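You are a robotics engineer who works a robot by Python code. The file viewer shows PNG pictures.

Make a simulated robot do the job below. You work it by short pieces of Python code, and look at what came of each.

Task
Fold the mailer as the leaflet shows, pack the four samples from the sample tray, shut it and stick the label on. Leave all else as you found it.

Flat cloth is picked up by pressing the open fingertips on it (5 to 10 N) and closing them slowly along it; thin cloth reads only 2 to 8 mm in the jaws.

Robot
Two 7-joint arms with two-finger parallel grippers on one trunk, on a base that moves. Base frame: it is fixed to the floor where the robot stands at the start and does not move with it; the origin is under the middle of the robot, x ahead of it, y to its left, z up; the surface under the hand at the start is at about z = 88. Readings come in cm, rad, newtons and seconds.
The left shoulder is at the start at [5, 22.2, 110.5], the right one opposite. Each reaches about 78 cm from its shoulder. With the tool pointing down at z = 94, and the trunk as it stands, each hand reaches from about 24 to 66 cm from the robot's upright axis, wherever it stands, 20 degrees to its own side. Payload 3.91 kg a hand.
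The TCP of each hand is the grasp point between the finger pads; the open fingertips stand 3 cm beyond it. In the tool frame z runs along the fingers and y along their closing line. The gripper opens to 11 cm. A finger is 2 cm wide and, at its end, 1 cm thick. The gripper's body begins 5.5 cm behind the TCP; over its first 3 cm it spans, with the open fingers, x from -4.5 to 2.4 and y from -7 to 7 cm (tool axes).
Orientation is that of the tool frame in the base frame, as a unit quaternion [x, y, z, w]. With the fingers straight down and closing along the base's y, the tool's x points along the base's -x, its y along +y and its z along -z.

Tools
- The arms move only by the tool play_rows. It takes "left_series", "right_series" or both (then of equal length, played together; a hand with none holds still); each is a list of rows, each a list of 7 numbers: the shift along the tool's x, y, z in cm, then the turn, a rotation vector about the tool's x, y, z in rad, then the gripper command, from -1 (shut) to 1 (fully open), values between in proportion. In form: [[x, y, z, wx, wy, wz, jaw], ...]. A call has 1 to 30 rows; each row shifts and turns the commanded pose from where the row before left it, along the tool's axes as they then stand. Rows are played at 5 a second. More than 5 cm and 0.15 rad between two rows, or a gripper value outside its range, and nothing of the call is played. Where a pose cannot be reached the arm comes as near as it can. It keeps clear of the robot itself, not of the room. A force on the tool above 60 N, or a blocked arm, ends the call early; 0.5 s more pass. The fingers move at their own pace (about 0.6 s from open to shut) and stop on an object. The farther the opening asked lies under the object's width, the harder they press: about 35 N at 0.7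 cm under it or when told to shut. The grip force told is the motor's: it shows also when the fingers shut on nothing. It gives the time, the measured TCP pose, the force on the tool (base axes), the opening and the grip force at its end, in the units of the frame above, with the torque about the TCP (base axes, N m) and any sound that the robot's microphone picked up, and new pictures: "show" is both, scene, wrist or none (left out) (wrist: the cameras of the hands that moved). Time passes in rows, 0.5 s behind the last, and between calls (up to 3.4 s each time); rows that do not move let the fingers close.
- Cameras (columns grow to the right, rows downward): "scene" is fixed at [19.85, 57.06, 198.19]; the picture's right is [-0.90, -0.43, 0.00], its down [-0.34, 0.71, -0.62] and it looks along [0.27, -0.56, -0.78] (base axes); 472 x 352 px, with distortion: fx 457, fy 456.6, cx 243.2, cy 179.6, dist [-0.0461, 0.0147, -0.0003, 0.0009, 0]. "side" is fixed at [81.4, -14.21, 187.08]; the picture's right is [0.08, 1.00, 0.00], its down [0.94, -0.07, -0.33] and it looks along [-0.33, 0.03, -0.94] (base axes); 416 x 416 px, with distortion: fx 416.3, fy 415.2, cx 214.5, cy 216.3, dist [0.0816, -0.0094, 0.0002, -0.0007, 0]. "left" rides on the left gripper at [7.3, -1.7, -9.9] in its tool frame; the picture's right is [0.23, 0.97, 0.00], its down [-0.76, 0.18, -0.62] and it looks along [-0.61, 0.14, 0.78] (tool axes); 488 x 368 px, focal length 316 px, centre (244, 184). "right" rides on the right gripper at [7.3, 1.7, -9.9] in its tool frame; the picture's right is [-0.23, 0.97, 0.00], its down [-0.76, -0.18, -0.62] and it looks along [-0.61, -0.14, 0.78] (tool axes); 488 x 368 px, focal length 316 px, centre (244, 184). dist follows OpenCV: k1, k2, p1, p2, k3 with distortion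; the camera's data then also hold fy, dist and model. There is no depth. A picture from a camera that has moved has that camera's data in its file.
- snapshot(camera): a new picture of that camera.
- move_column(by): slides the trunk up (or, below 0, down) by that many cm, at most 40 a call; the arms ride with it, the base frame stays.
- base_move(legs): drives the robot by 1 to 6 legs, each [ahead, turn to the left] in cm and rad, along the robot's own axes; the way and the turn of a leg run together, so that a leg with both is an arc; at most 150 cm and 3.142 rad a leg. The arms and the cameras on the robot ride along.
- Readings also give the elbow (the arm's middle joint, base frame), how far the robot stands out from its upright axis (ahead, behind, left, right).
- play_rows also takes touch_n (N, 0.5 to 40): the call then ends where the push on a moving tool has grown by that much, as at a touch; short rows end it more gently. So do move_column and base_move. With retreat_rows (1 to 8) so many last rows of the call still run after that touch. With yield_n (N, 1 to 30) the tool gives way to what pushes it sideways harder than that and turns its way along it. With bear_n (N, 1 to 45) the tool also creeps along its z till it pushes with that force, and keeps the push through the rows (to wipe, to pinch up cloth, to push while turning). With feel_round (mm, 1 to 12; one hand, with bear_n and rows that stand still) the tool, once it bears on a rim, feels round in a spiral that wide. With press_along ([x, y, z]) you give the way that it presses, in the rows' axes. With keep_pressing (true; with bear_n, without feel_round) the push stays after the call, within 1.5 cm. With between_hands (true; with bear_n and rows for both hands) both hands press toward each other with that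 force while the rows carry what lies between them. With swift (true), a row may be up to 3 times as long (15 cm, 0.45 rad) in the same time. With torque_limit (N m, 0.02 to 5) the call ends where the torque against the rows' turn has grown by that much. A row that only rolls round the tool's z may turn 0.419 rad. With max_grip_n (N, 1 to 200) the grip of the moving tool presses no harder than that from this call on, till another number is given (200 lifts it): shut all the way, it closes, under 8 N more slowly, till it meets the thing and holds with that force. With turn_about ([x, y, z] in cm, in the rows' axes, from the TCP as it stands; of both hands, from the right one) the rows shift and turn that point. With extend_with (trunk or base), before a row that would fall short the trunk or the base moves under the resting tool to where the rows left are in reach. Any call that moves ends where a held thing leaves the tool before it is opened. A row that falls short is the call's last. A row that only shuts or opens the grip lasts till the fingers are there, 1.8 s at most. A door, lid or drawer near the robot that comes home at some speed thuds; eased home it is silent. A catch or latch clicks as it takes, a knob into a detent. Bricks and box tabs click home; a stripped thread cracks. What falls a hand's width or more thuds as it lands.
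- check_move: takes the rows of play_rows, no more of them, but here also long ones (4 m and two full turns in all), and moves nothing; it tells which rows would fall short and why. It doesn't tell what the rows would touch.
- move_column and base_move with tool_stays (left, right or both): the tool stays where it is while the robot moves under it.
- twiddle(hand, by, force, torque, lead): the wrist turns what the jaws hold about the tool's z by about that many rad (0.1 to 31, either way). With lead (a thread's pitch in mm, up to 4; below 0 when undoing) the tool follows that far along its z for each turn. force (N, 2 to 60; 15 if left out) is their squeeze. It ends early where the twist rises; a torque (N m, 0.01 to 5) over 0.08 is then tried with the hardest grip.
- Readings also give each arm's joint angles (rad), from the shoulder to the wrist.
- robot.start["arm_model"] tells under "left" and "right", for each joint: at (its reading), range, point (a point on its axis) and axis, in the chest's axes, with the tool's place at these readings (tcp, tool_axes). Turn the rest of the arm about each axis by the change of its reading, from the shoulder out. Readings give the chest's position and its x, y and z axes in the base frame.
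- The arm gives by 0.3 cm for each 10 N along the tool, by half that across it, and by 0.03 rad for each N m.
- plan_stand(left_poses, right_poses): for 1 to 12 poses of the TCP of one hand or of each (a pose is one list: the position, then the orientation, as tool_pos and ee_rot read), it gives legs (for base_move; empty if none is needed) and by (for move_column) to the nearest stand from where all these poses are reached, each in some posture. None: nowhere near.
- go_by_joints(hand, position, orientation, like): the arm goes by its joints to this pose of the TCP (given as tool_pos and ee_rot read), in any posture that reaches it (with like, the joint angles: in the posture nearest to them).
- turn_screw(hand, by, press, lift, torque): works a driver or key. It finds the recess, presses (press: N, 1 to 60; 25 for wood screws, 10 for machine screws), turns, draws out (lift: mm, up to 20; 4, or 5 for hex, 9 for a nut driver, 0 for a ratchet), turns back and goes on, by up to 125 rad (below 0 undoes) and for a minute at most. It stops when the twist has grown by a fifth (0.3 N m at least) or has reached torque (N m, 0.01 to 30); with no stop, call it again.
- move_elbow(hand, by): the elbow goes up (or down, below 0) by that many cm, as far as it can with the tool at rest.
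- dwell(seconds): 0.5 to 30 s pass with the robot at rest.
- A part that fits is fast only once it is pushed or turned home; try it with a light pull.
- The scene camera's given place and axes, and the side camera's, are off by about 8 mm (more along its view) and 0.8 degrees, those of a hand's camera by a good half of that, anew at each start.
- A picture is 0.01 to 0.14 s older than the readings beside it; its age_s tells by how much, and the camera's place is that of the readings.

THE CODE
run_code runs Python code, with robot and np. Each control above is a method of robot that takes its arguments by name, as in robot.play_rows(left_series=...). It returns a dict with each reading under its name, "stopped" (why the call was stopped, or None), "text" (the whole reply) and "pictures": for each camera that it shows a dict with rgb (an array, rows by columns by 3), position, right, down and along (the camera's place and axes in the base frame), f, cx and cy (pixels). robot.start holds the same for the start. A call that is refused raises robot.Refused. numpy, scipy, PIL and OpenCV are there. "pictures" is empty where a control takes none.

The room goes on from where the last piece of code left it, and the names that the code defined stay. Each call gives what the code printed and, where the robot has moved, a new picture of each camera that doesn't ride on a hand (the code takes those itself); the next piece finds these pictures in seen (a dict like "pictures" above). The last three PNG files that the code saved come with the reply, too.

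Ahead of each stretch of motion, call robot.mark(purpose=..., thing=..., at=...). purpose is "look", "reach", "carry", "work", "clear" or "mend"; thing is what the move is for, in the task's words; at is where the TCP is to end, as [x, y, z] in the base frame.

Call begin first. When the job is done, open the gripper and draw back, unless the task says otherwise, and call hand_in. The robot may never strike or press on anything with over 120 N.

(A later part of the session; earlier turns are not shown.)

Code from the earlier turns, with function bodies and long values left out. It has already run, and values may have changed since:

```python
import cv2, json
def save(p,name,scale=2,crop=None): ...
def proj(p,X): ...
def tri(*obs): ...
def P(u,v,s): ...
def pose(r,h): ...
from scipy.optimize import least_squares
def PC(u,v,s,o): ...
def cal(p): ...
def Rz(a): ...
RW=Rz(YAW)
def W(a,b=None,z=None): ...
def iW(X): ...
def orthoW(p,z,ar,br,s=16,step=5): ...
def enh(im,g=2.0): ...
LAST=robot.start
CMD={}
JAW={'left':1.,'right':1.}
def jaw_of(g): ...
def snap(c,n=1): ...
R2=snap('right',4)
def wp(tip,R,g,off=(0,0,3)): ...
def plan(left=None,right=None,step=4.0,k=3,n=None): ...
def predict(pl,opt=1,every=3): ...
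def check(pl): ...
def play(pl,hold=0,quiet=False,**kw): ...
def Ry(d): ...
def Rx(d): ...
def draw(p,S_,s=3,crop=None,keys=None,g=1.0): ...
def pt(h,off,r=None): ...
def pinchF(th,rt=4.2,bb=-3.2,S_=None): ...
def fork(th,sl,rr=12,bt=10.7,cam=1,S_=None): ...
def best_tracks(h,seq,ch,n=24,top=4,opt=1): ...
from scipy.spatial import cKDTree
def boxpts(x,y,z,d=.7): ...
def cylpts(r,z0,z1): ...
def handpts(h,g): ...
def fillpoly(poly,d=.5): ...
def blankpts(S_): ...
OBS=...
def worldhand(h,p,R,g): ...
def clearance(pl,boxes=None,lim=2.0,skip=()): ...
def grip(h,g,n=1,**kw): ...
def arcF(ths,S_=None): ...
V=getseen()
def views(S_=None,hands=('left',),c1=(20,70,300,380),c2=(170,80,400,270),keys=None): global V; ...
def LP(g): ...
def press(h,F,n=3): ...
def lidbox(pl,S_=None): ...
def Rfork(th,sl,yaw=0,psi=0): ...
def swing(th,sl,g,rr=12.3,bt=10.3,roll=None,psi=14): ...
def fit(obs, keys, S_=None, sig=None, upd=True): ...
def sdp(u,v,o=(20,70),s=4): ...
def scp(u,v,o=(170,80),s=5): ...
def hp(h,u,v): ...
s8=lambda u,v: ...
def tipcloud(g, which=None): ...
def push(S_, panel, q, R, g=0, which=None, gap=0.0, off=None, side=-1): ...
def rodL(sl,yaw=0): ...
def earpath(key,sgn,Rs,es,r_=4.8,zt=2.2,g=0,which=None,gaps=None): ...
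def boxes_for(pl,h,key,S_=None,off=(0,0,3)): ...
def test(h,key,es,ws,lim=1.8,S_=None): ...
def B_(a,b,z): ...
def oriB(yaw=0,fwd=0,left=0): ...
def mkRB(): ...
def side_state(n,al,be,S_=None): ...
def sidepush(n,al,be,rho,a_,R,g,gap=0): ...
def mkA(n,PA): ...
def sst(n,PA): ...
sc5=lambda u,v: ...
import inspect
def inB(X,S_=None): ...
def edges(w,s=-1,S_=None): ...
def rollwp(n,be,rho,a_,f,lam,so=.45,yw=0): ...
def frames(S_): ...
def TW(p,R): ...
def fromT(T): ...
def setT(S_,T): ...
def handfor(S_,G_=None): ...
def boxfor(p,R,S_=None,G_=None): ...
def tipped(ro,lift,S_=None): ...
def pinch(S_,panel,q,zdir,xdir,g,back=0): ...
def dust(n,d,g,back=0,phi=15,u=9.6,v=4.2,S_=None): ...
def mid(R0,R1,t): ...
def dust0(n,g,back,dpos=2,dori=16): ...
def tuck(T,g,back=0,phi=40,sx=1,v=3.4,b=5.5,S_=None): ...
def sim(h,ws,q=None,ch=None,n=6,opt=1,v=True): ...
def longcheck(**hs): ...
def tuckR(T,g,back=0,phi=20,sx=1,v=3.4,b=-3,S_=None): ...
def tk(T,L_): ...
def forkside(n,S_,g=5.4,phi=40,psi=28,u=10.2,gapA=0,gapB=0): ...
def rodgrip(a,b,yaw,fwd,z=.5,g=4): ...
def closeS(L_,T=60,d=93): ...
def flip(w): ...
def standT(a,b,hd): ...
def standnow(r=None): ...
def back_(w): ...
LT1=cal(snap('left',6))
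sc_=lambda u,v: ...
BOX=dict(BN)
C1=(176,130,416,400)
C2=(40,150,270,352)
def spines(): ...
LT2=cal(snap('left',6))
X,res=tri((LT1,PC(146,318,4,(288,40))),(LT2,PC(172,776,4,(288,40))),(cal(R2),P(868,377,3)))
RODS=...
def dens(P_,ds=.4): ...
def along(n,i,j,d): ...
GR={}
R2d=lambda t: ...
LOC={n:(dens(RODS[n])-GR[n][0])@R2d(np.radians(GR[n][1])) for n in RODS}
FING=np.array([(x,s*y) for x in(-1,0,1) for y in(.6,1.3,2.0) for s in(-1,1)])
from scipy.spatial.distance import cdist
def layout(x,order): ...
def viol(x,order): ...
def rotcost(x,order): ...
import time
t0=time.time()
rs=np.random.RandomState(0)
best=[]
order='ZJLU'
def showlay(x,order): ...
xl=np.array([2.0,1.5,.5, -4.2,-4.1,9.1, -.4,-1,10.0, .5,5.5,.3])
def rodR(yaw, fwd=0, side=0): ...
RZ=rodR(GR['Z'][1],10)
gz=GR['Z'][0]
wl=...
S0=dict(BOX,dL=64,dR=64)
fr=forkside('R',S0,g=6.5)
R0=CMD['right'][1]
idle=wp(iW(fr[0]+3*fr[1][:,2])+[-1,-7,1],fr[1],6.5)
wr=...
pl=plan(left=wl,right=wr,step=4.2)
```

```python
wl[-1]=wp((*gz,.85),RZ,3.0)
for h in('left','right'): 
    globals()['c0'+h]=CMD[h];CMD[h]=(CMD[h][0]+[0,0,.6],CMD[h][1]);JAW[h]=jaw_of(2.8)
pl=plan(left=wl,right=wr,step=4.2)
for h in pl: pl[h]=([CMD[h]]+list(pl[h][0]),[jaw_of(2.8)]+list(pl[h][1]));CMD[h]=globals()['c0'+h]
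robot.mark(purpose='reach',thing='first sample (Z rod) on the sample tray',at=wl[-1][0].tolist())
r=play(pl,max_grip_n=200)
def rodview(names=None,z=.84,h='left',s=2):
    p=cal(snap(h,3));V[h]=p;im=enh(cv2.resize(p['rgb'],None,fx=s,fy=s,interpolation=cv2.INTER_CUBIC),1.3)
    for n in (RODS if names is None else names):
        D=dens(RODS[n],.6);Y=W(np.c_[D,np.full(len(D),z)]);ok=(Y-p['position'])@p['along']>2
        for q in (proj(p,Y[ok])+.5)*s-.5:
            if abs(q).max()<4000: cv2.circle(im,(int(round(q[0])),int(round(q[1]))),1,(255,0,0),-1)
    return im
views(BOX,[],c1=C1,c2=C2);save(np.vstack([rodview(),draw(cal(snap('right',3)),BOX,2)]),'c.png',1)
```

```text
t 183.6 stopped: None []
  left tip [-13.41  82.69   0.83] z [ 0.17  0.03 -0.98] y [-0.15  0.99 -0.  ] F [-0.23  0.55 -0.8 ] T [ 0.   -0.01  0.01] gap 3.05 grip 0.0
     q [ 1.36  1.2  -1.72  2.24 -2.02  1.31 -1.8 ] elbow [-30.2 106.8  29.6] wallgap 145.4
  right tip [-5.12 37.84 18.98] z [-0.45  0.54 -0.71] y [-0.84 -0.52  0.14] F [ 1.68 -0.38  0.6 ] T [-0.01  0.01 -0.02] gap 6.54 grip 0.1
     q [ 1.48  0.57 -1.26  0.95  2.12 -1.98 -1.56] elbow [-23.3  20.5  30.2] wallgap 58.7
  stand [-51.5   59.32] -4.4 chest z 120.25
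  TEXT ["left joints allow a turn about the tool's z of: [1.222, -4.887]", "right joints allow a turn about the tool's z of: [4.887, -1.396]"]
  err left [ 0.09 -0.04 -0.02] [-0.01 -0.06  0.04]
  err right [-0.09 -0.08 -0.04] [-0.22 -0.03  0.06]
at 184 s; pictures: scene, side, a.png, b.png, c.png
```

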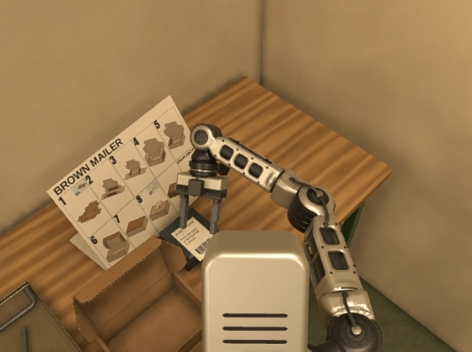

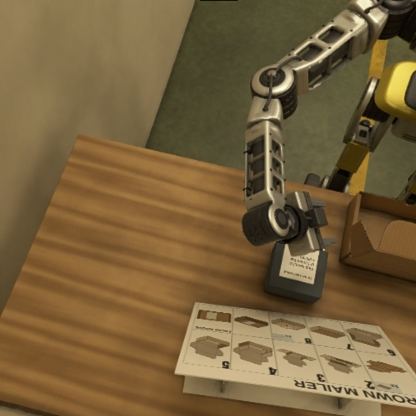

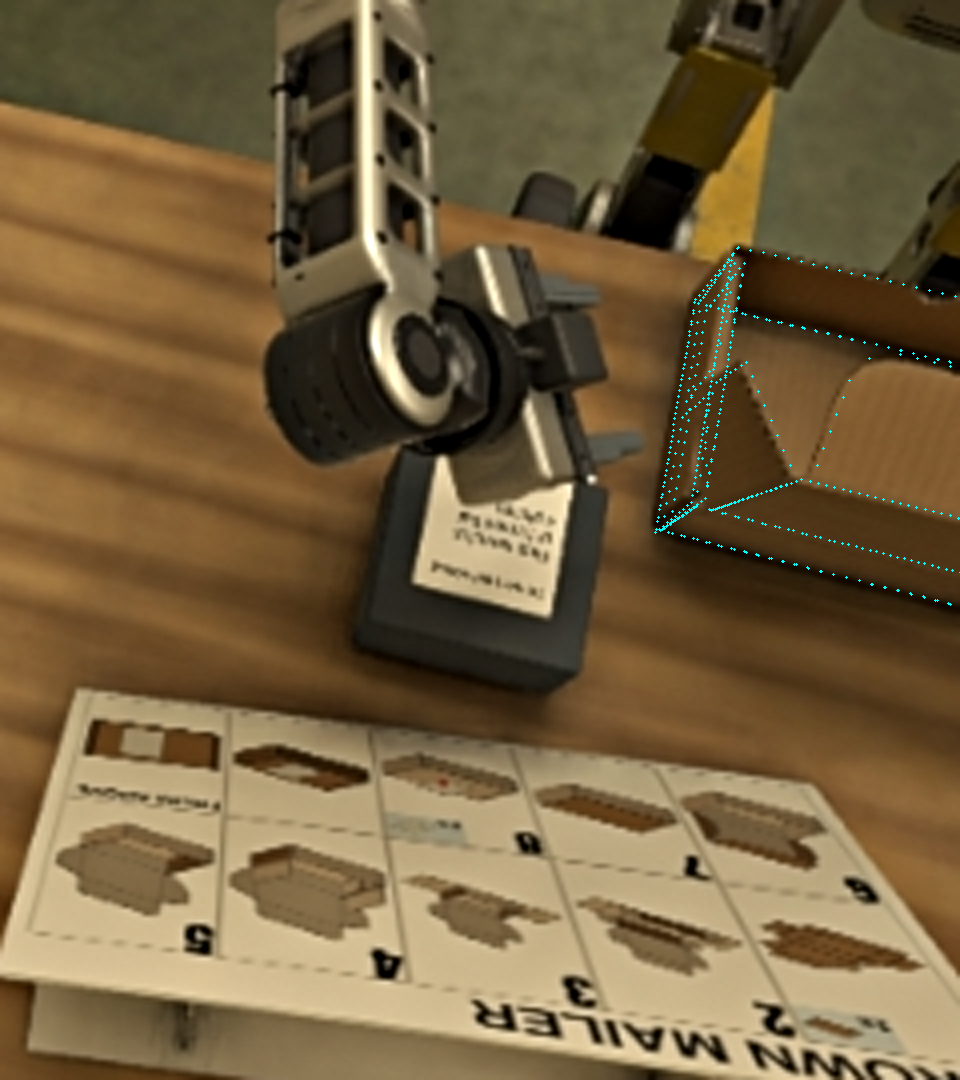

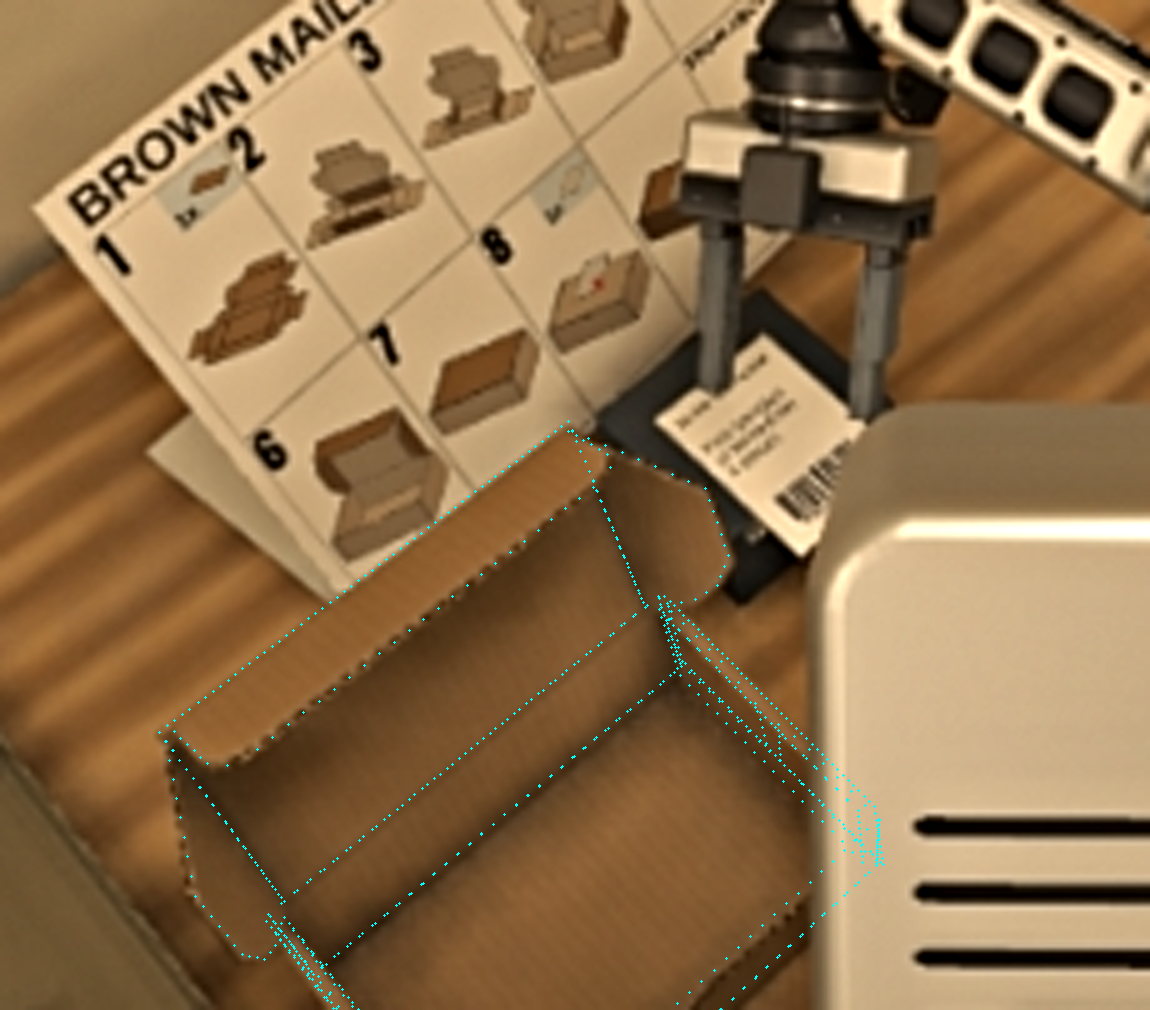

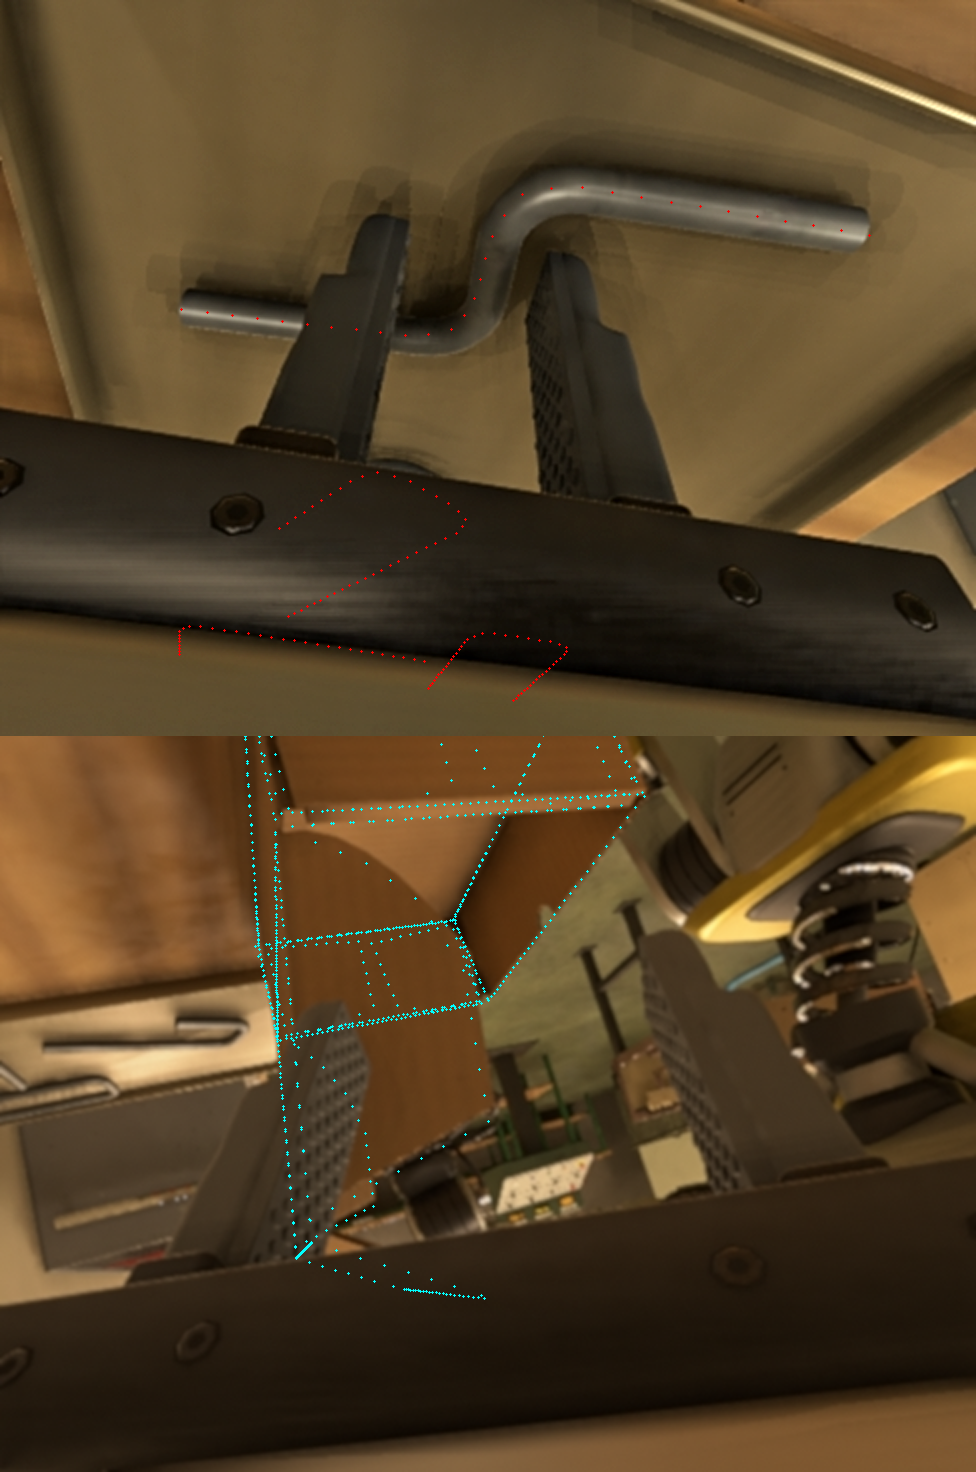

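```python
def grasp(tip,R,g1=1.8):
    w=wp(tip,R,g1);return play({'left':([w[:2]]*3,[jaw_of(g1),-1.,-1.])})
r=grasp((gz[0]-.09,gz[1]+.12,.57),RZ)
HELD={}
def hold(n,z=.84):
    D=dens(RODS[n]);T=np.linalg.inv(TW(*pose(LAST,'left')));HELD[n]=np.c_[D,np.full(len(D),z)]@T[:3,:3].T+T[:3,3]
def heldpts(n,p,R): T=TW(p,R);return HELD[n]@T[:3,:3].T+T[:3,3]
def rodclear(n,pl):
    tr={k:cKDTree(v) for k,v in blankpts(BOX).items() if k!='base'};tr['tray']=OBS['tray'];o={}
    for i,(p,R) in enumerate(pl['left'][0]):
        X=heldpts(n,p,R)
        for k,t in tr.items():
            d=t.query(X)[0].min()-.65
            if d<1.6 and d<o.get(k,(9,))[0]: o[k]=(round(float(d),1),i)
    print(' rod clearance',o,'end z %.2f..%.2f'%(X[:,2].min(),X[:,2].max()))
hold('Z')
Rp=rodR(BOX['yaw']+5,10);p0=pt('left',(0,0,3))
wl=[wp(p0+[-.2,-.3,4.5],RZ,0),wp((-14.6,79,9.4),RZ,0),wp(B_(-2,12,10),Rp,0),wp(B_(-1.2,3.5,9.3),Rp,0),wp(B_(1,1.7,4.5),Rp,0),wp(B_(1.8,1.5,.68),Rp,0)]
pl=plan(left=wl,step=3.6);clearance(pl,lim=2.0);rodclear('Z',pl);predict(pl)
save(rodview(),'a.png',1)
```

```text
t 184.5 stopped: None []
  left tip [-13.49  82.75   0.74] z [ 0.17  0.03 -0.98] y [-0.15  0.99 -0.  ] F [ 0.68 -0.58  4.7 ] T [-0.    0.05  0.  ] gap 0.88 grip 34.2
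     q [ 1.36  1.2  -1.72  2.24 -2.03  1.31 -1.8 ] elbow [-30.6 106.7  29.4] wallgap 145.4
  stand [-51.5   59.32] -4.4 chest z 120.25
  TEXT ["left joints allow a turn about the tool's z of: [1.222, -4.887]"]
  err left [ 0.1  -0.1   0.17] [ 0.   -0.07 -0.09]
 clearance<2.0: {'left/fingers/table': (0.5, 12), 'left/fingers/base': (0.3, 12)}
 rod clearance {'tray': (1.5, 0), 'eFL': (1.3, 8), 'sL': (1.4, 8), 'p1L': (1.2, 9), 'p2L': (0.9, 9), 'B': (1.3, 12)} end z 0.78..0.79
 pred left 13 rows [ 1.52  0.31 -1.85  1.81 -1.86  1.33 -1.36] e 0.000 margin 0.18 wallgap 97 elbow [-15.  86.  30.] wrist [-14.  58.  22.]
at 185 s; pictures: scene, side, a.png
```

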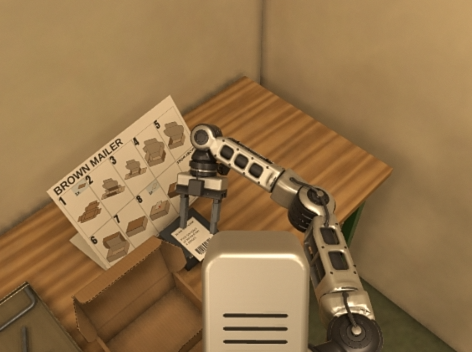

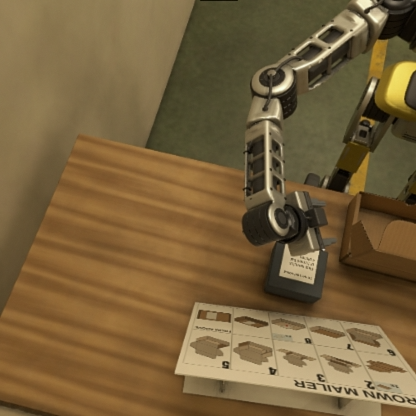

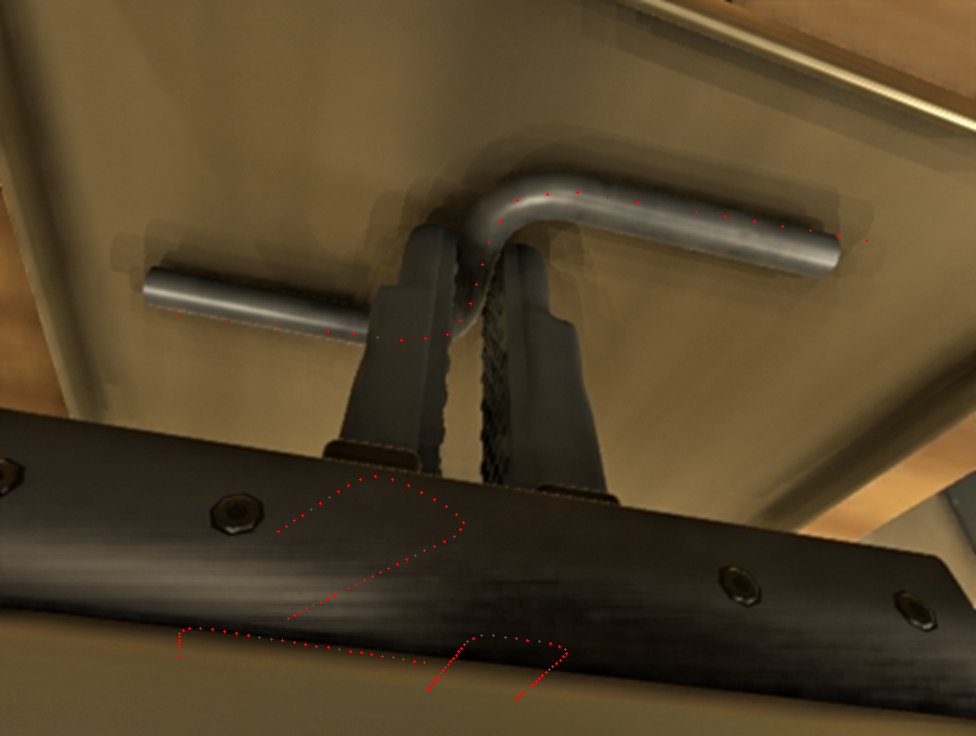

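```python
Rp=rodR(BOX['yaw']+5,10)
wl=[wp(p0+[-.2,-.2,4.5],RZ,0),wp((-14.6,79.5,9.8),RZ,0),wp(B_(-2,12,10.6),Rp,0),wp(B_(-1.2,3,9.8),Rp,0),wp(B_(1,1.6,4.5),Rp,0),wp(B_(1.8,1.5,.68),Rp,0)]
pl=plan(left=wl,step=3.4);rodclear('Z',pl)
robot.mark(purpose='carry',thing='first sample (Z rod), into the mailer',at=wl[-1][0].tolist())
r=play(pl)
views(BOX,['left'],c1=C1,c2=C2)
```

```text
rod clearance {'tray': (1.5, 0), 'p1L': (1.4, 9), 'p2L': (1.2, 10), 'B': (1.3, 13)} end z 0.78..0.79
t 187.7 stopped: None []
  left tip [-10.27  58.77   0.73] z [ 0.18  0.02 -0.98] y [-0.14  0.99 -0.  ] F [0.02 0.98 0.7 ] T [ 0.08 -0.   -0.05] gap 0.88 grip 34.8
     q [ 1.39  0.34 -1.7   1.81 -1.96  1.45 -1.4 ] elbow [-16.1  86.6  26.9] wallgap 124.4
  stand [-51.5   59.32] -4.4 chest z 120.35
  TEXT ["left joints allow a turn about the tool's z of: [1.571, -4.712]"]
  err left [-0.02 -0.05  0.05] [-0.06 -0.2  -0.14]
at 188 s; pictures: scene, side, a.png, b.png, c.png
```

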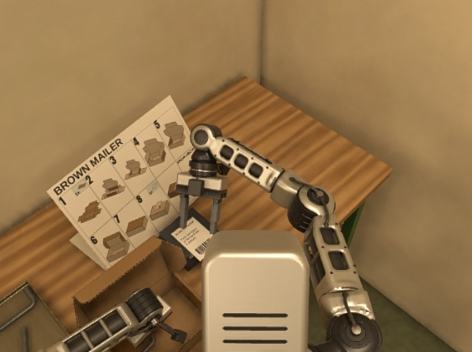

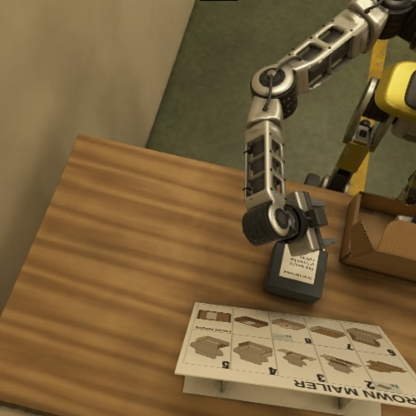

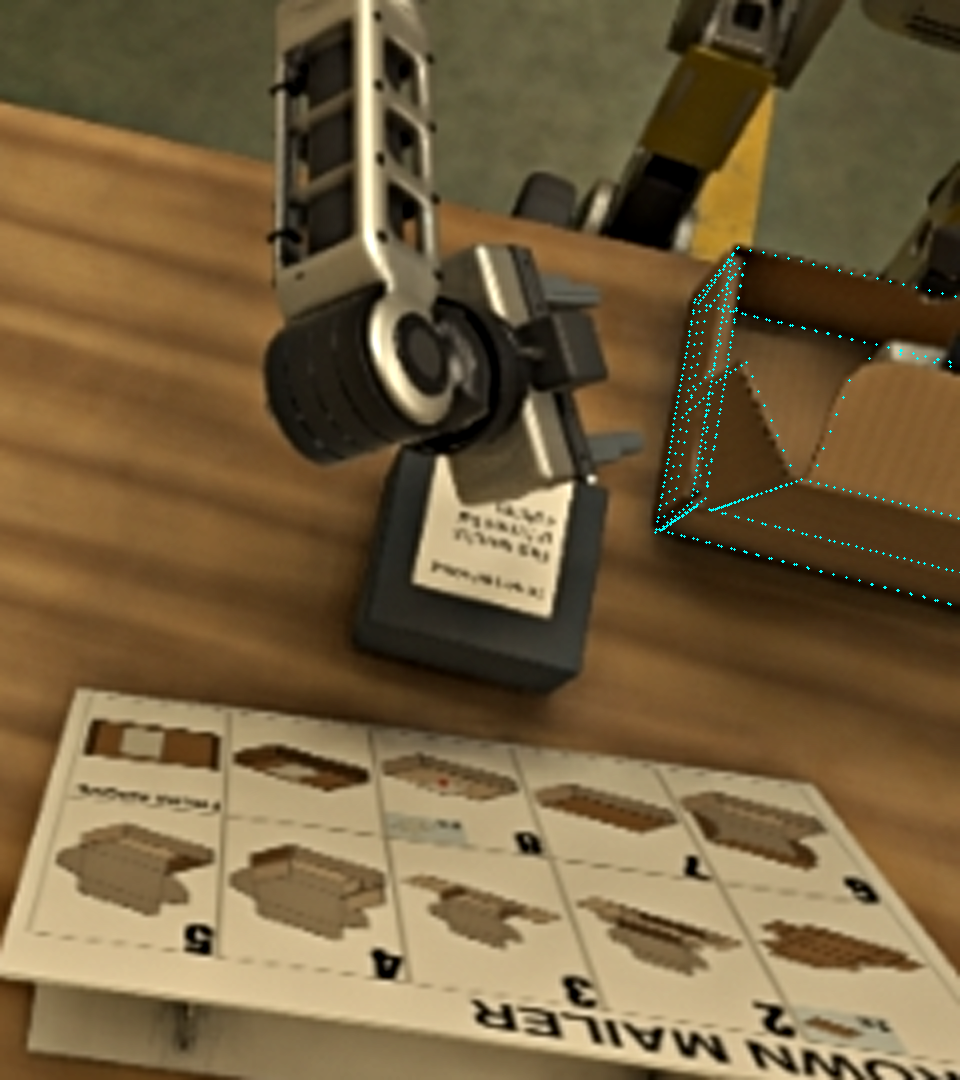

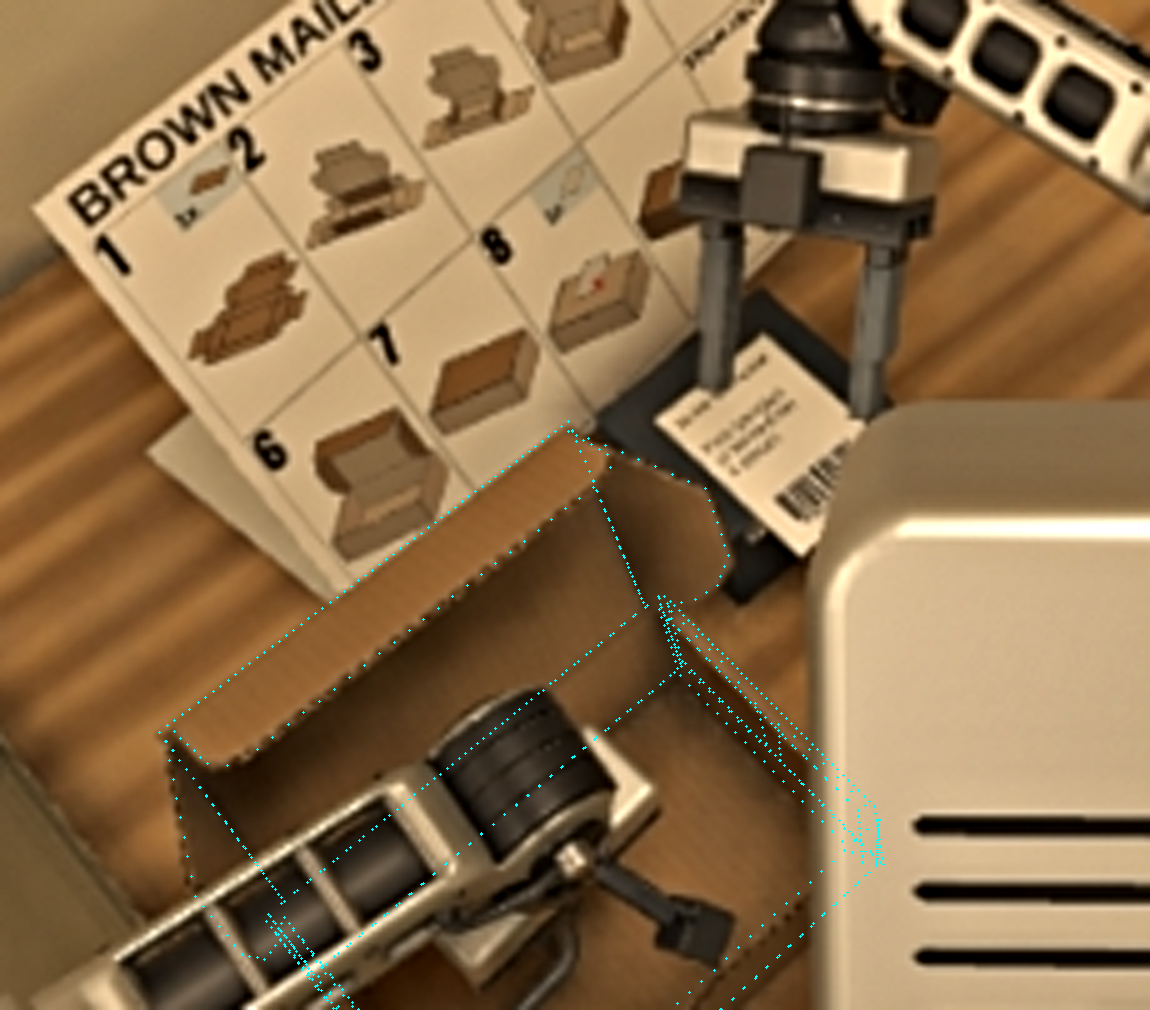

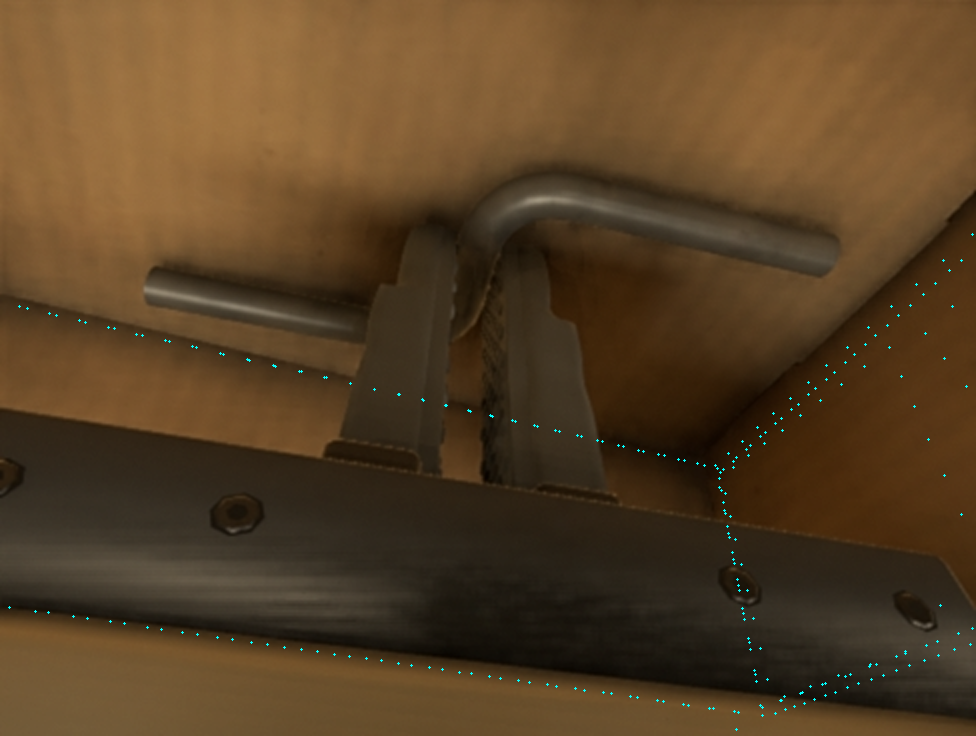

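```python
def withopen(pl,h,g,k=1):
    ps,js=pl[h];return {h:([CMD[h]]*k+list(ps),[jaw_of(g)]*k+list(js))}
def planopen(ws,g,step=4.2,h='left'):
    j0=JAW[h];JAW[h]=jaw_of(g);pl=plan(**{h:ws},step=step);JAW[h]=j0;return withopen(pl,h,g)
gj=GR['J'][0];RJ=rodR(GR['J'][1],3);R0=CMD['left'][1]
wl=[wp(B_(1.2,1.6,3.5),R0,2.8),wp(B_(-1,4.5,9),R0,3),wp(B_(-1.8,13,10),mid(R0,RJ,.25),3),wp((-9.5,81,9),mid(R0,RJ,.7),3),wp((gj[0]-1.2,gj[1],4.5),RJ,3),wp((*gj,1.0),RJ,3)]
pl=planopen(wl,2.6);clearance(pl,lim=2.0);predict(pl)
robot.mark(purpose='reach',thing='second sample (J rod) on the sample tray',at=wl[-1][0].tolist())
r=play(pl)
views(BOX,[],c1=C1,c2=C2);save(rodview('JLU',z=.95),'c.png',1)
```

```text
clearance<2.0: {'left/fingers/base': (0.3, 0), 'left/fingers/table': (0.5, 0)}
 pred left 15 rows [ 1.47  0.88 -1.73  1.44 -1.62  1.28 -2.86] e 0.000 margin 0.14 wallgap 97 elbow [-23. 101.  30.] wrist [ 1. 86. 23.]
t 191.4 stopped: None []
  left tip [ 1.87 85.44  1.07] z [ 0.05 -0.02 -1.  ] y [0.35 0.94 0.  ] F [-0.43  0.25 -0.3 ] T [ 0.01 -0.01 -0.02] gap 2.89 grip 0.1
     q [ 1.37  0.88 -1.59  1.44 -1.69  1.33 -2.86] elbow [-23.5 101.   28.6] wallgap 139.3
  stand [-51.5   59.32] -4.4 chest z 120.77
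  TEXT ["left joints allow a turn about the tool's z of: [0.0, -5.934]"]
  err left [ 0.09 -0.07  0.07] [ 0.19 -0.07  0.32]
at 191 s; pictures: scene, side, a.png, b.png, c.png
```

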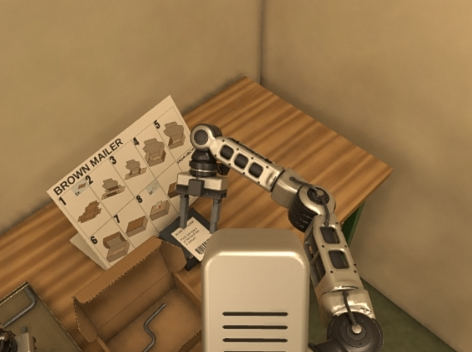

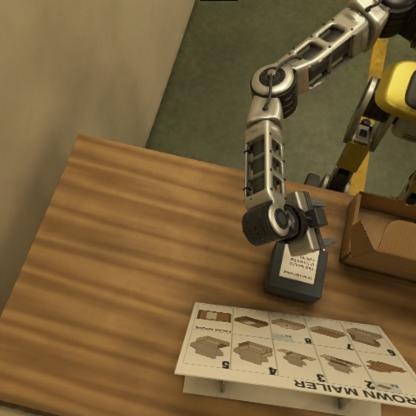

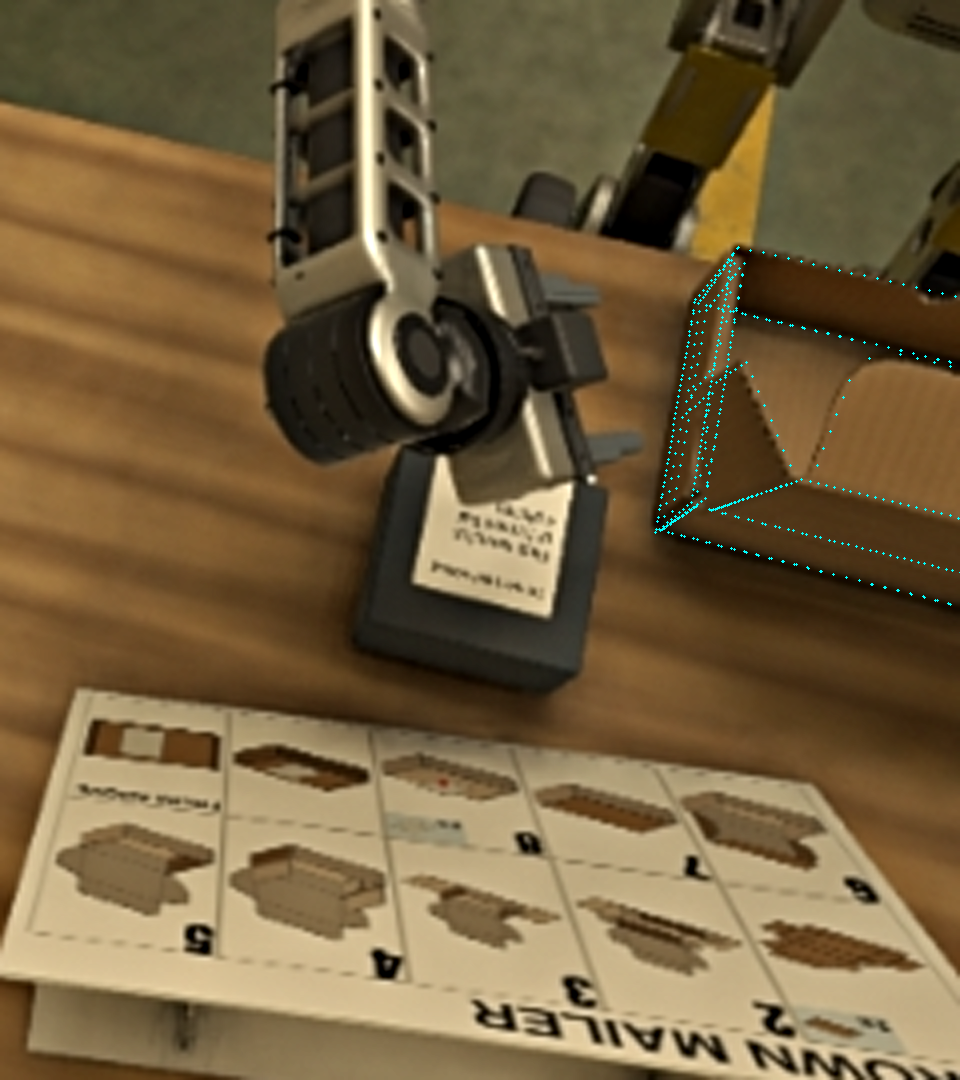

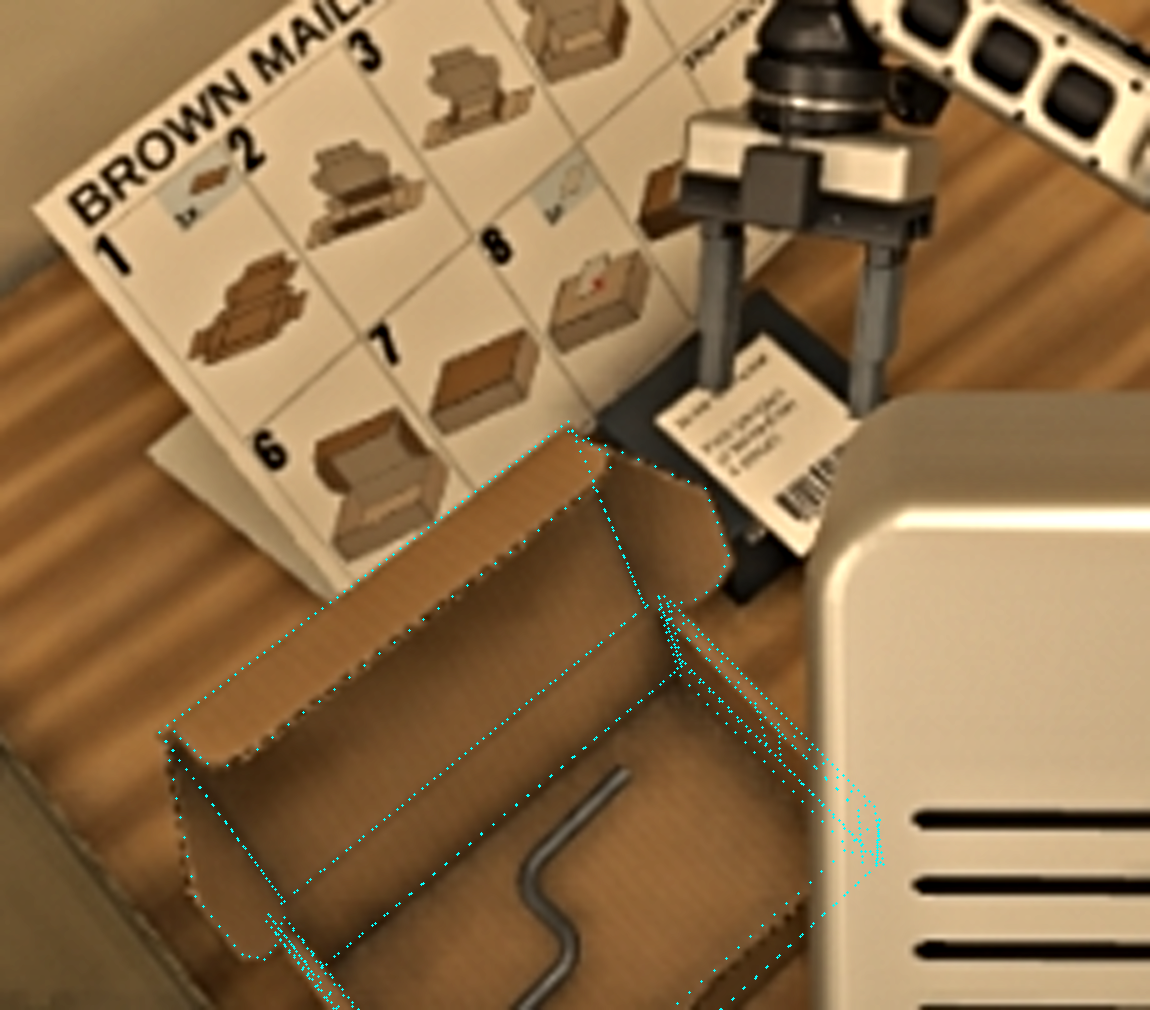

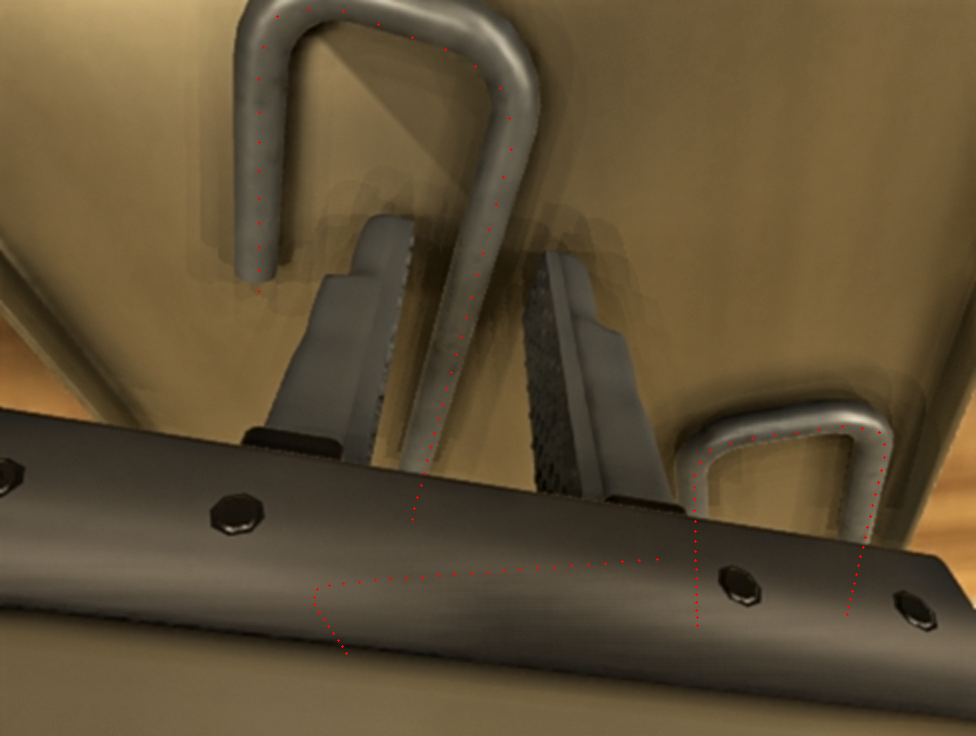

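```python
save(orthoW(V['left'],.95,(0,16),(86,102),s=40),'a.png',1)
r=grasp((gj[0]-.09,gj[1]+.05,.55),RJ);hold('J',.95)
Rp=rodR(BOX['yaw']+91,3);p0=pt('left',(0,0,3))
wl=[wp(p0+[-.5,0,3.5],mid(RJ,Rp,.02),0),wp((-7,83.5,8),mid(RJ,Rp,.35),0),wp((-16.5,76,10.3),mid(RJ,Rp,.8),0),wp(B_(-5.3,9,10.6),Rp,0),wp(B_(-4.6,-1,10.2),Rp,0),wp(B_(-4.2,-3.7,5.5),Rp,0),wp(B_(-4.1,-3.9,.62),Rp,0)]
pl=plan(left=wl,step=3.8);clearance(pl,lim=2.5);rodclear('J',pl);check(pl)
```

```text
t 192.2 stopped: None []
  left tip [ 1.86 85.44  0.87] z [ 0.05 -0.02 -1.  ] y [0.36 0.93 0.  ] F [ 0.98 -0.78  4.3 ] T [ 0.06  0.   -0.06] gap 0.88 grip 35.0
     q [ 1.37  0.89 -1.59  1.44 -1.7   1.32 -2.87] elbow [-23.1 101.   28.6] wallgap 139.2
  stand [-51.5   59.32] -4.4 chest z 120.77
  TEXT ["left joints allow a turn about the tool's z of: [0.0, -5.934]"]
  err left [ 0.16 -0.11  0.32] [ 0.1  -0.31 -0.34]
 clearance<2.5: {'left/fingers/table': (0.6, 24), 'left/body/dL': (1.7, 15), 'left/fingers/F': (2.2, 24), 'left/fingers/base': (0.3, 24), 'left/body/F': (1.5, 24)}
 rod clearance {} end z 0.65..0.73
 pred left 25 rows [ 1.51  0.1  -1.84  1.68 -1.66  1.36  0.17] e 0.000 margin 0.15 wallgap 91 elbow [-15.  80.  30.] wrist [-16.  52.  23.]
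every row is in reach
at 192 s; pictures: scene, side, a.png
```

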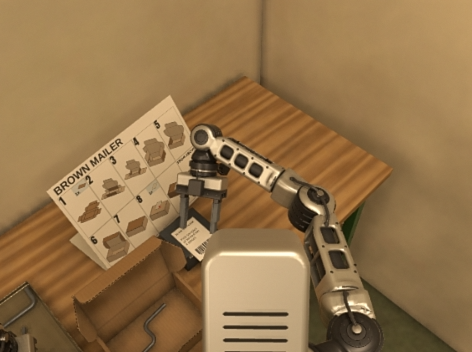

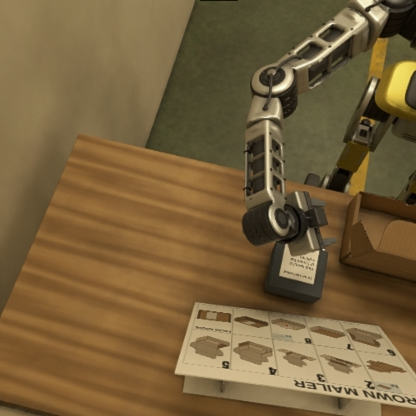

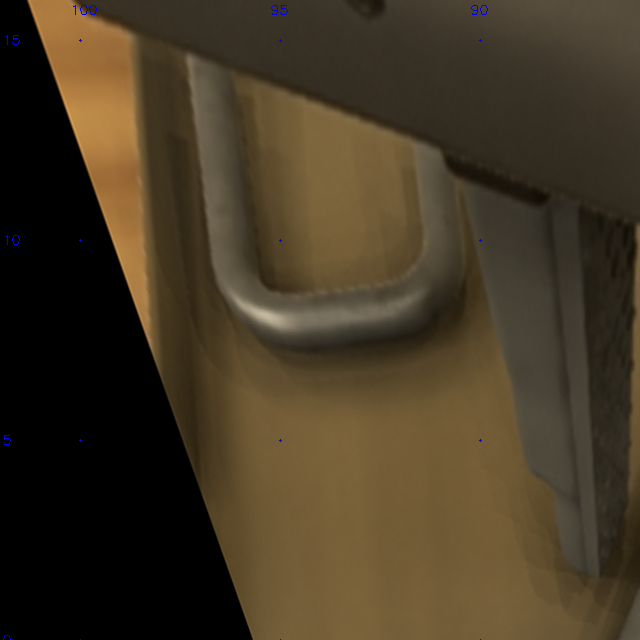

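```python
w=wp((gj[0]-.09,gj[1]+.05,.5),RJ,1.6)
r=play({'left':([w[:2]]*4,[jaw_of(1.6),jaw_of(1.6),-1.,-1.])});hold('J',.9)
save(rodview('JLU',z=.9),'c.png',1)
```

```text
t 194.0 stopped: None []
  left tip [ 1.74 85.45  0.51] z [ 0.06 -0.02 -1.  ] y [0.36 0.93 0.01] F [-0.21 -0.52 -0.4 ] T [-0.    0.01  0.02] gap 0.88 grip 34.5
     q [ 1.36  0.89 -1.59  1.44 -1.7   1.32 -2.86] elbow [-23.2 101.3  28.4] wallgap 139.5
  stand [-51.5   59.32] -4.4 chest z 120.77
  TEXT ["left joints allow a turn about the tool's z of: [0.0, -5.934]"]
  err left [ 0.04 -0.1   0.  ] [ 0.21 -0.42  0.07]
at 194 s; pictures: scene, side, c.png
```

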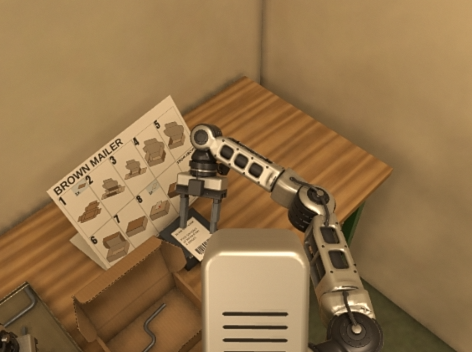

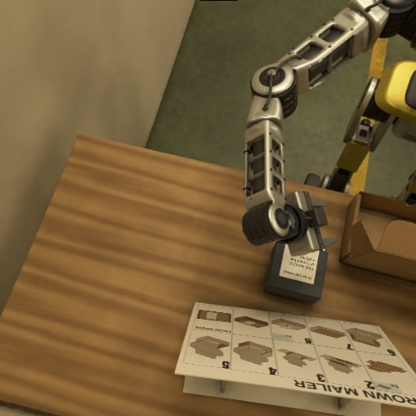

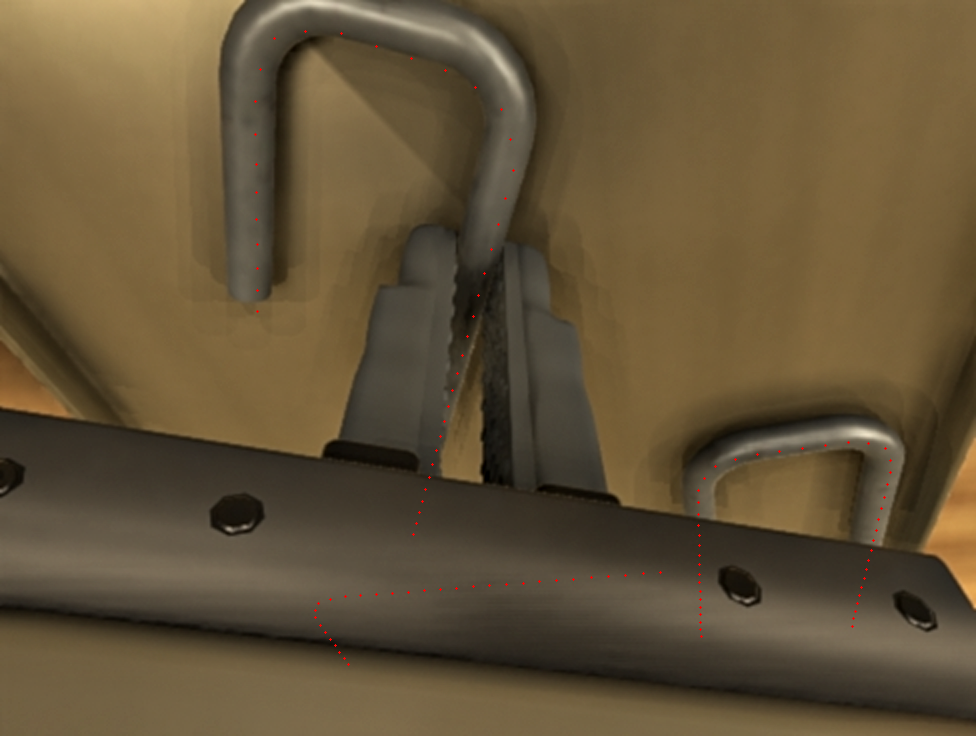

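```python
p0=pt('left',(0,0,3))
wl=[wp(p0+[-.5,0,3.5],mid(RJ,Rp,.02),0),wp((-7,83.5,8),mid(RJ,Rp,.35),0),wp((-17,76,10.2),mid(RJ,Rp,.8),0),wp(B_(-5.8,9,10.4),Rp,0),wp(B_(-4.6,-1,10),Rp,0),wp(B_(-4.1,-3.7,5.5),Rp,0),wp(B_(-4.0,-3.9,.68),Rp,0)]
pl=plan(left=wl,step=3.8);clearance(pl,lim=2.0);rodclear('J',pl)
robot.mark(purpose='carry',thing='second sample (J rod), into the mailer',at=wl[-1][0].tolist())
r=play(pl)
views(BOX,['left'],c1=C1,c2=C2)
```

```text
clearance<2.0: {'left/fingers/table': (0.6, 23), 'left/fingers/base': (0.4, 23), 'left/body/F': (1.6, 23)}
 rod clearance {} end z 1.02..1.13
t 199.2 stopped: None []
  left tip [-15.85  53.     0.46] z [ 0.    0.05 -1.  ] y [-1.   -0.07 -0.  ] F [ 0.15  0.17 -1.8 ] T [ 0.02  0.02 -0.02] gap 0.88 grip 35.4
     q [ 1.38  0.13 -1.69  1.68 -1.77  1.5   0.15] elbow [-15.6  80.7  26.4] wallgap 118.4
  stand [-51.5   59.32] -4.4 chest z 120.19
  TEXT ["left joints allow a turn about the tool's z of: [3.142, -2.967]"]
  err left [-0.12 -0.09 -0.22] [-0.06 -0.27 -0.16]
at 199 s; pictures: scene, side, a.png, b.png, c.png
```

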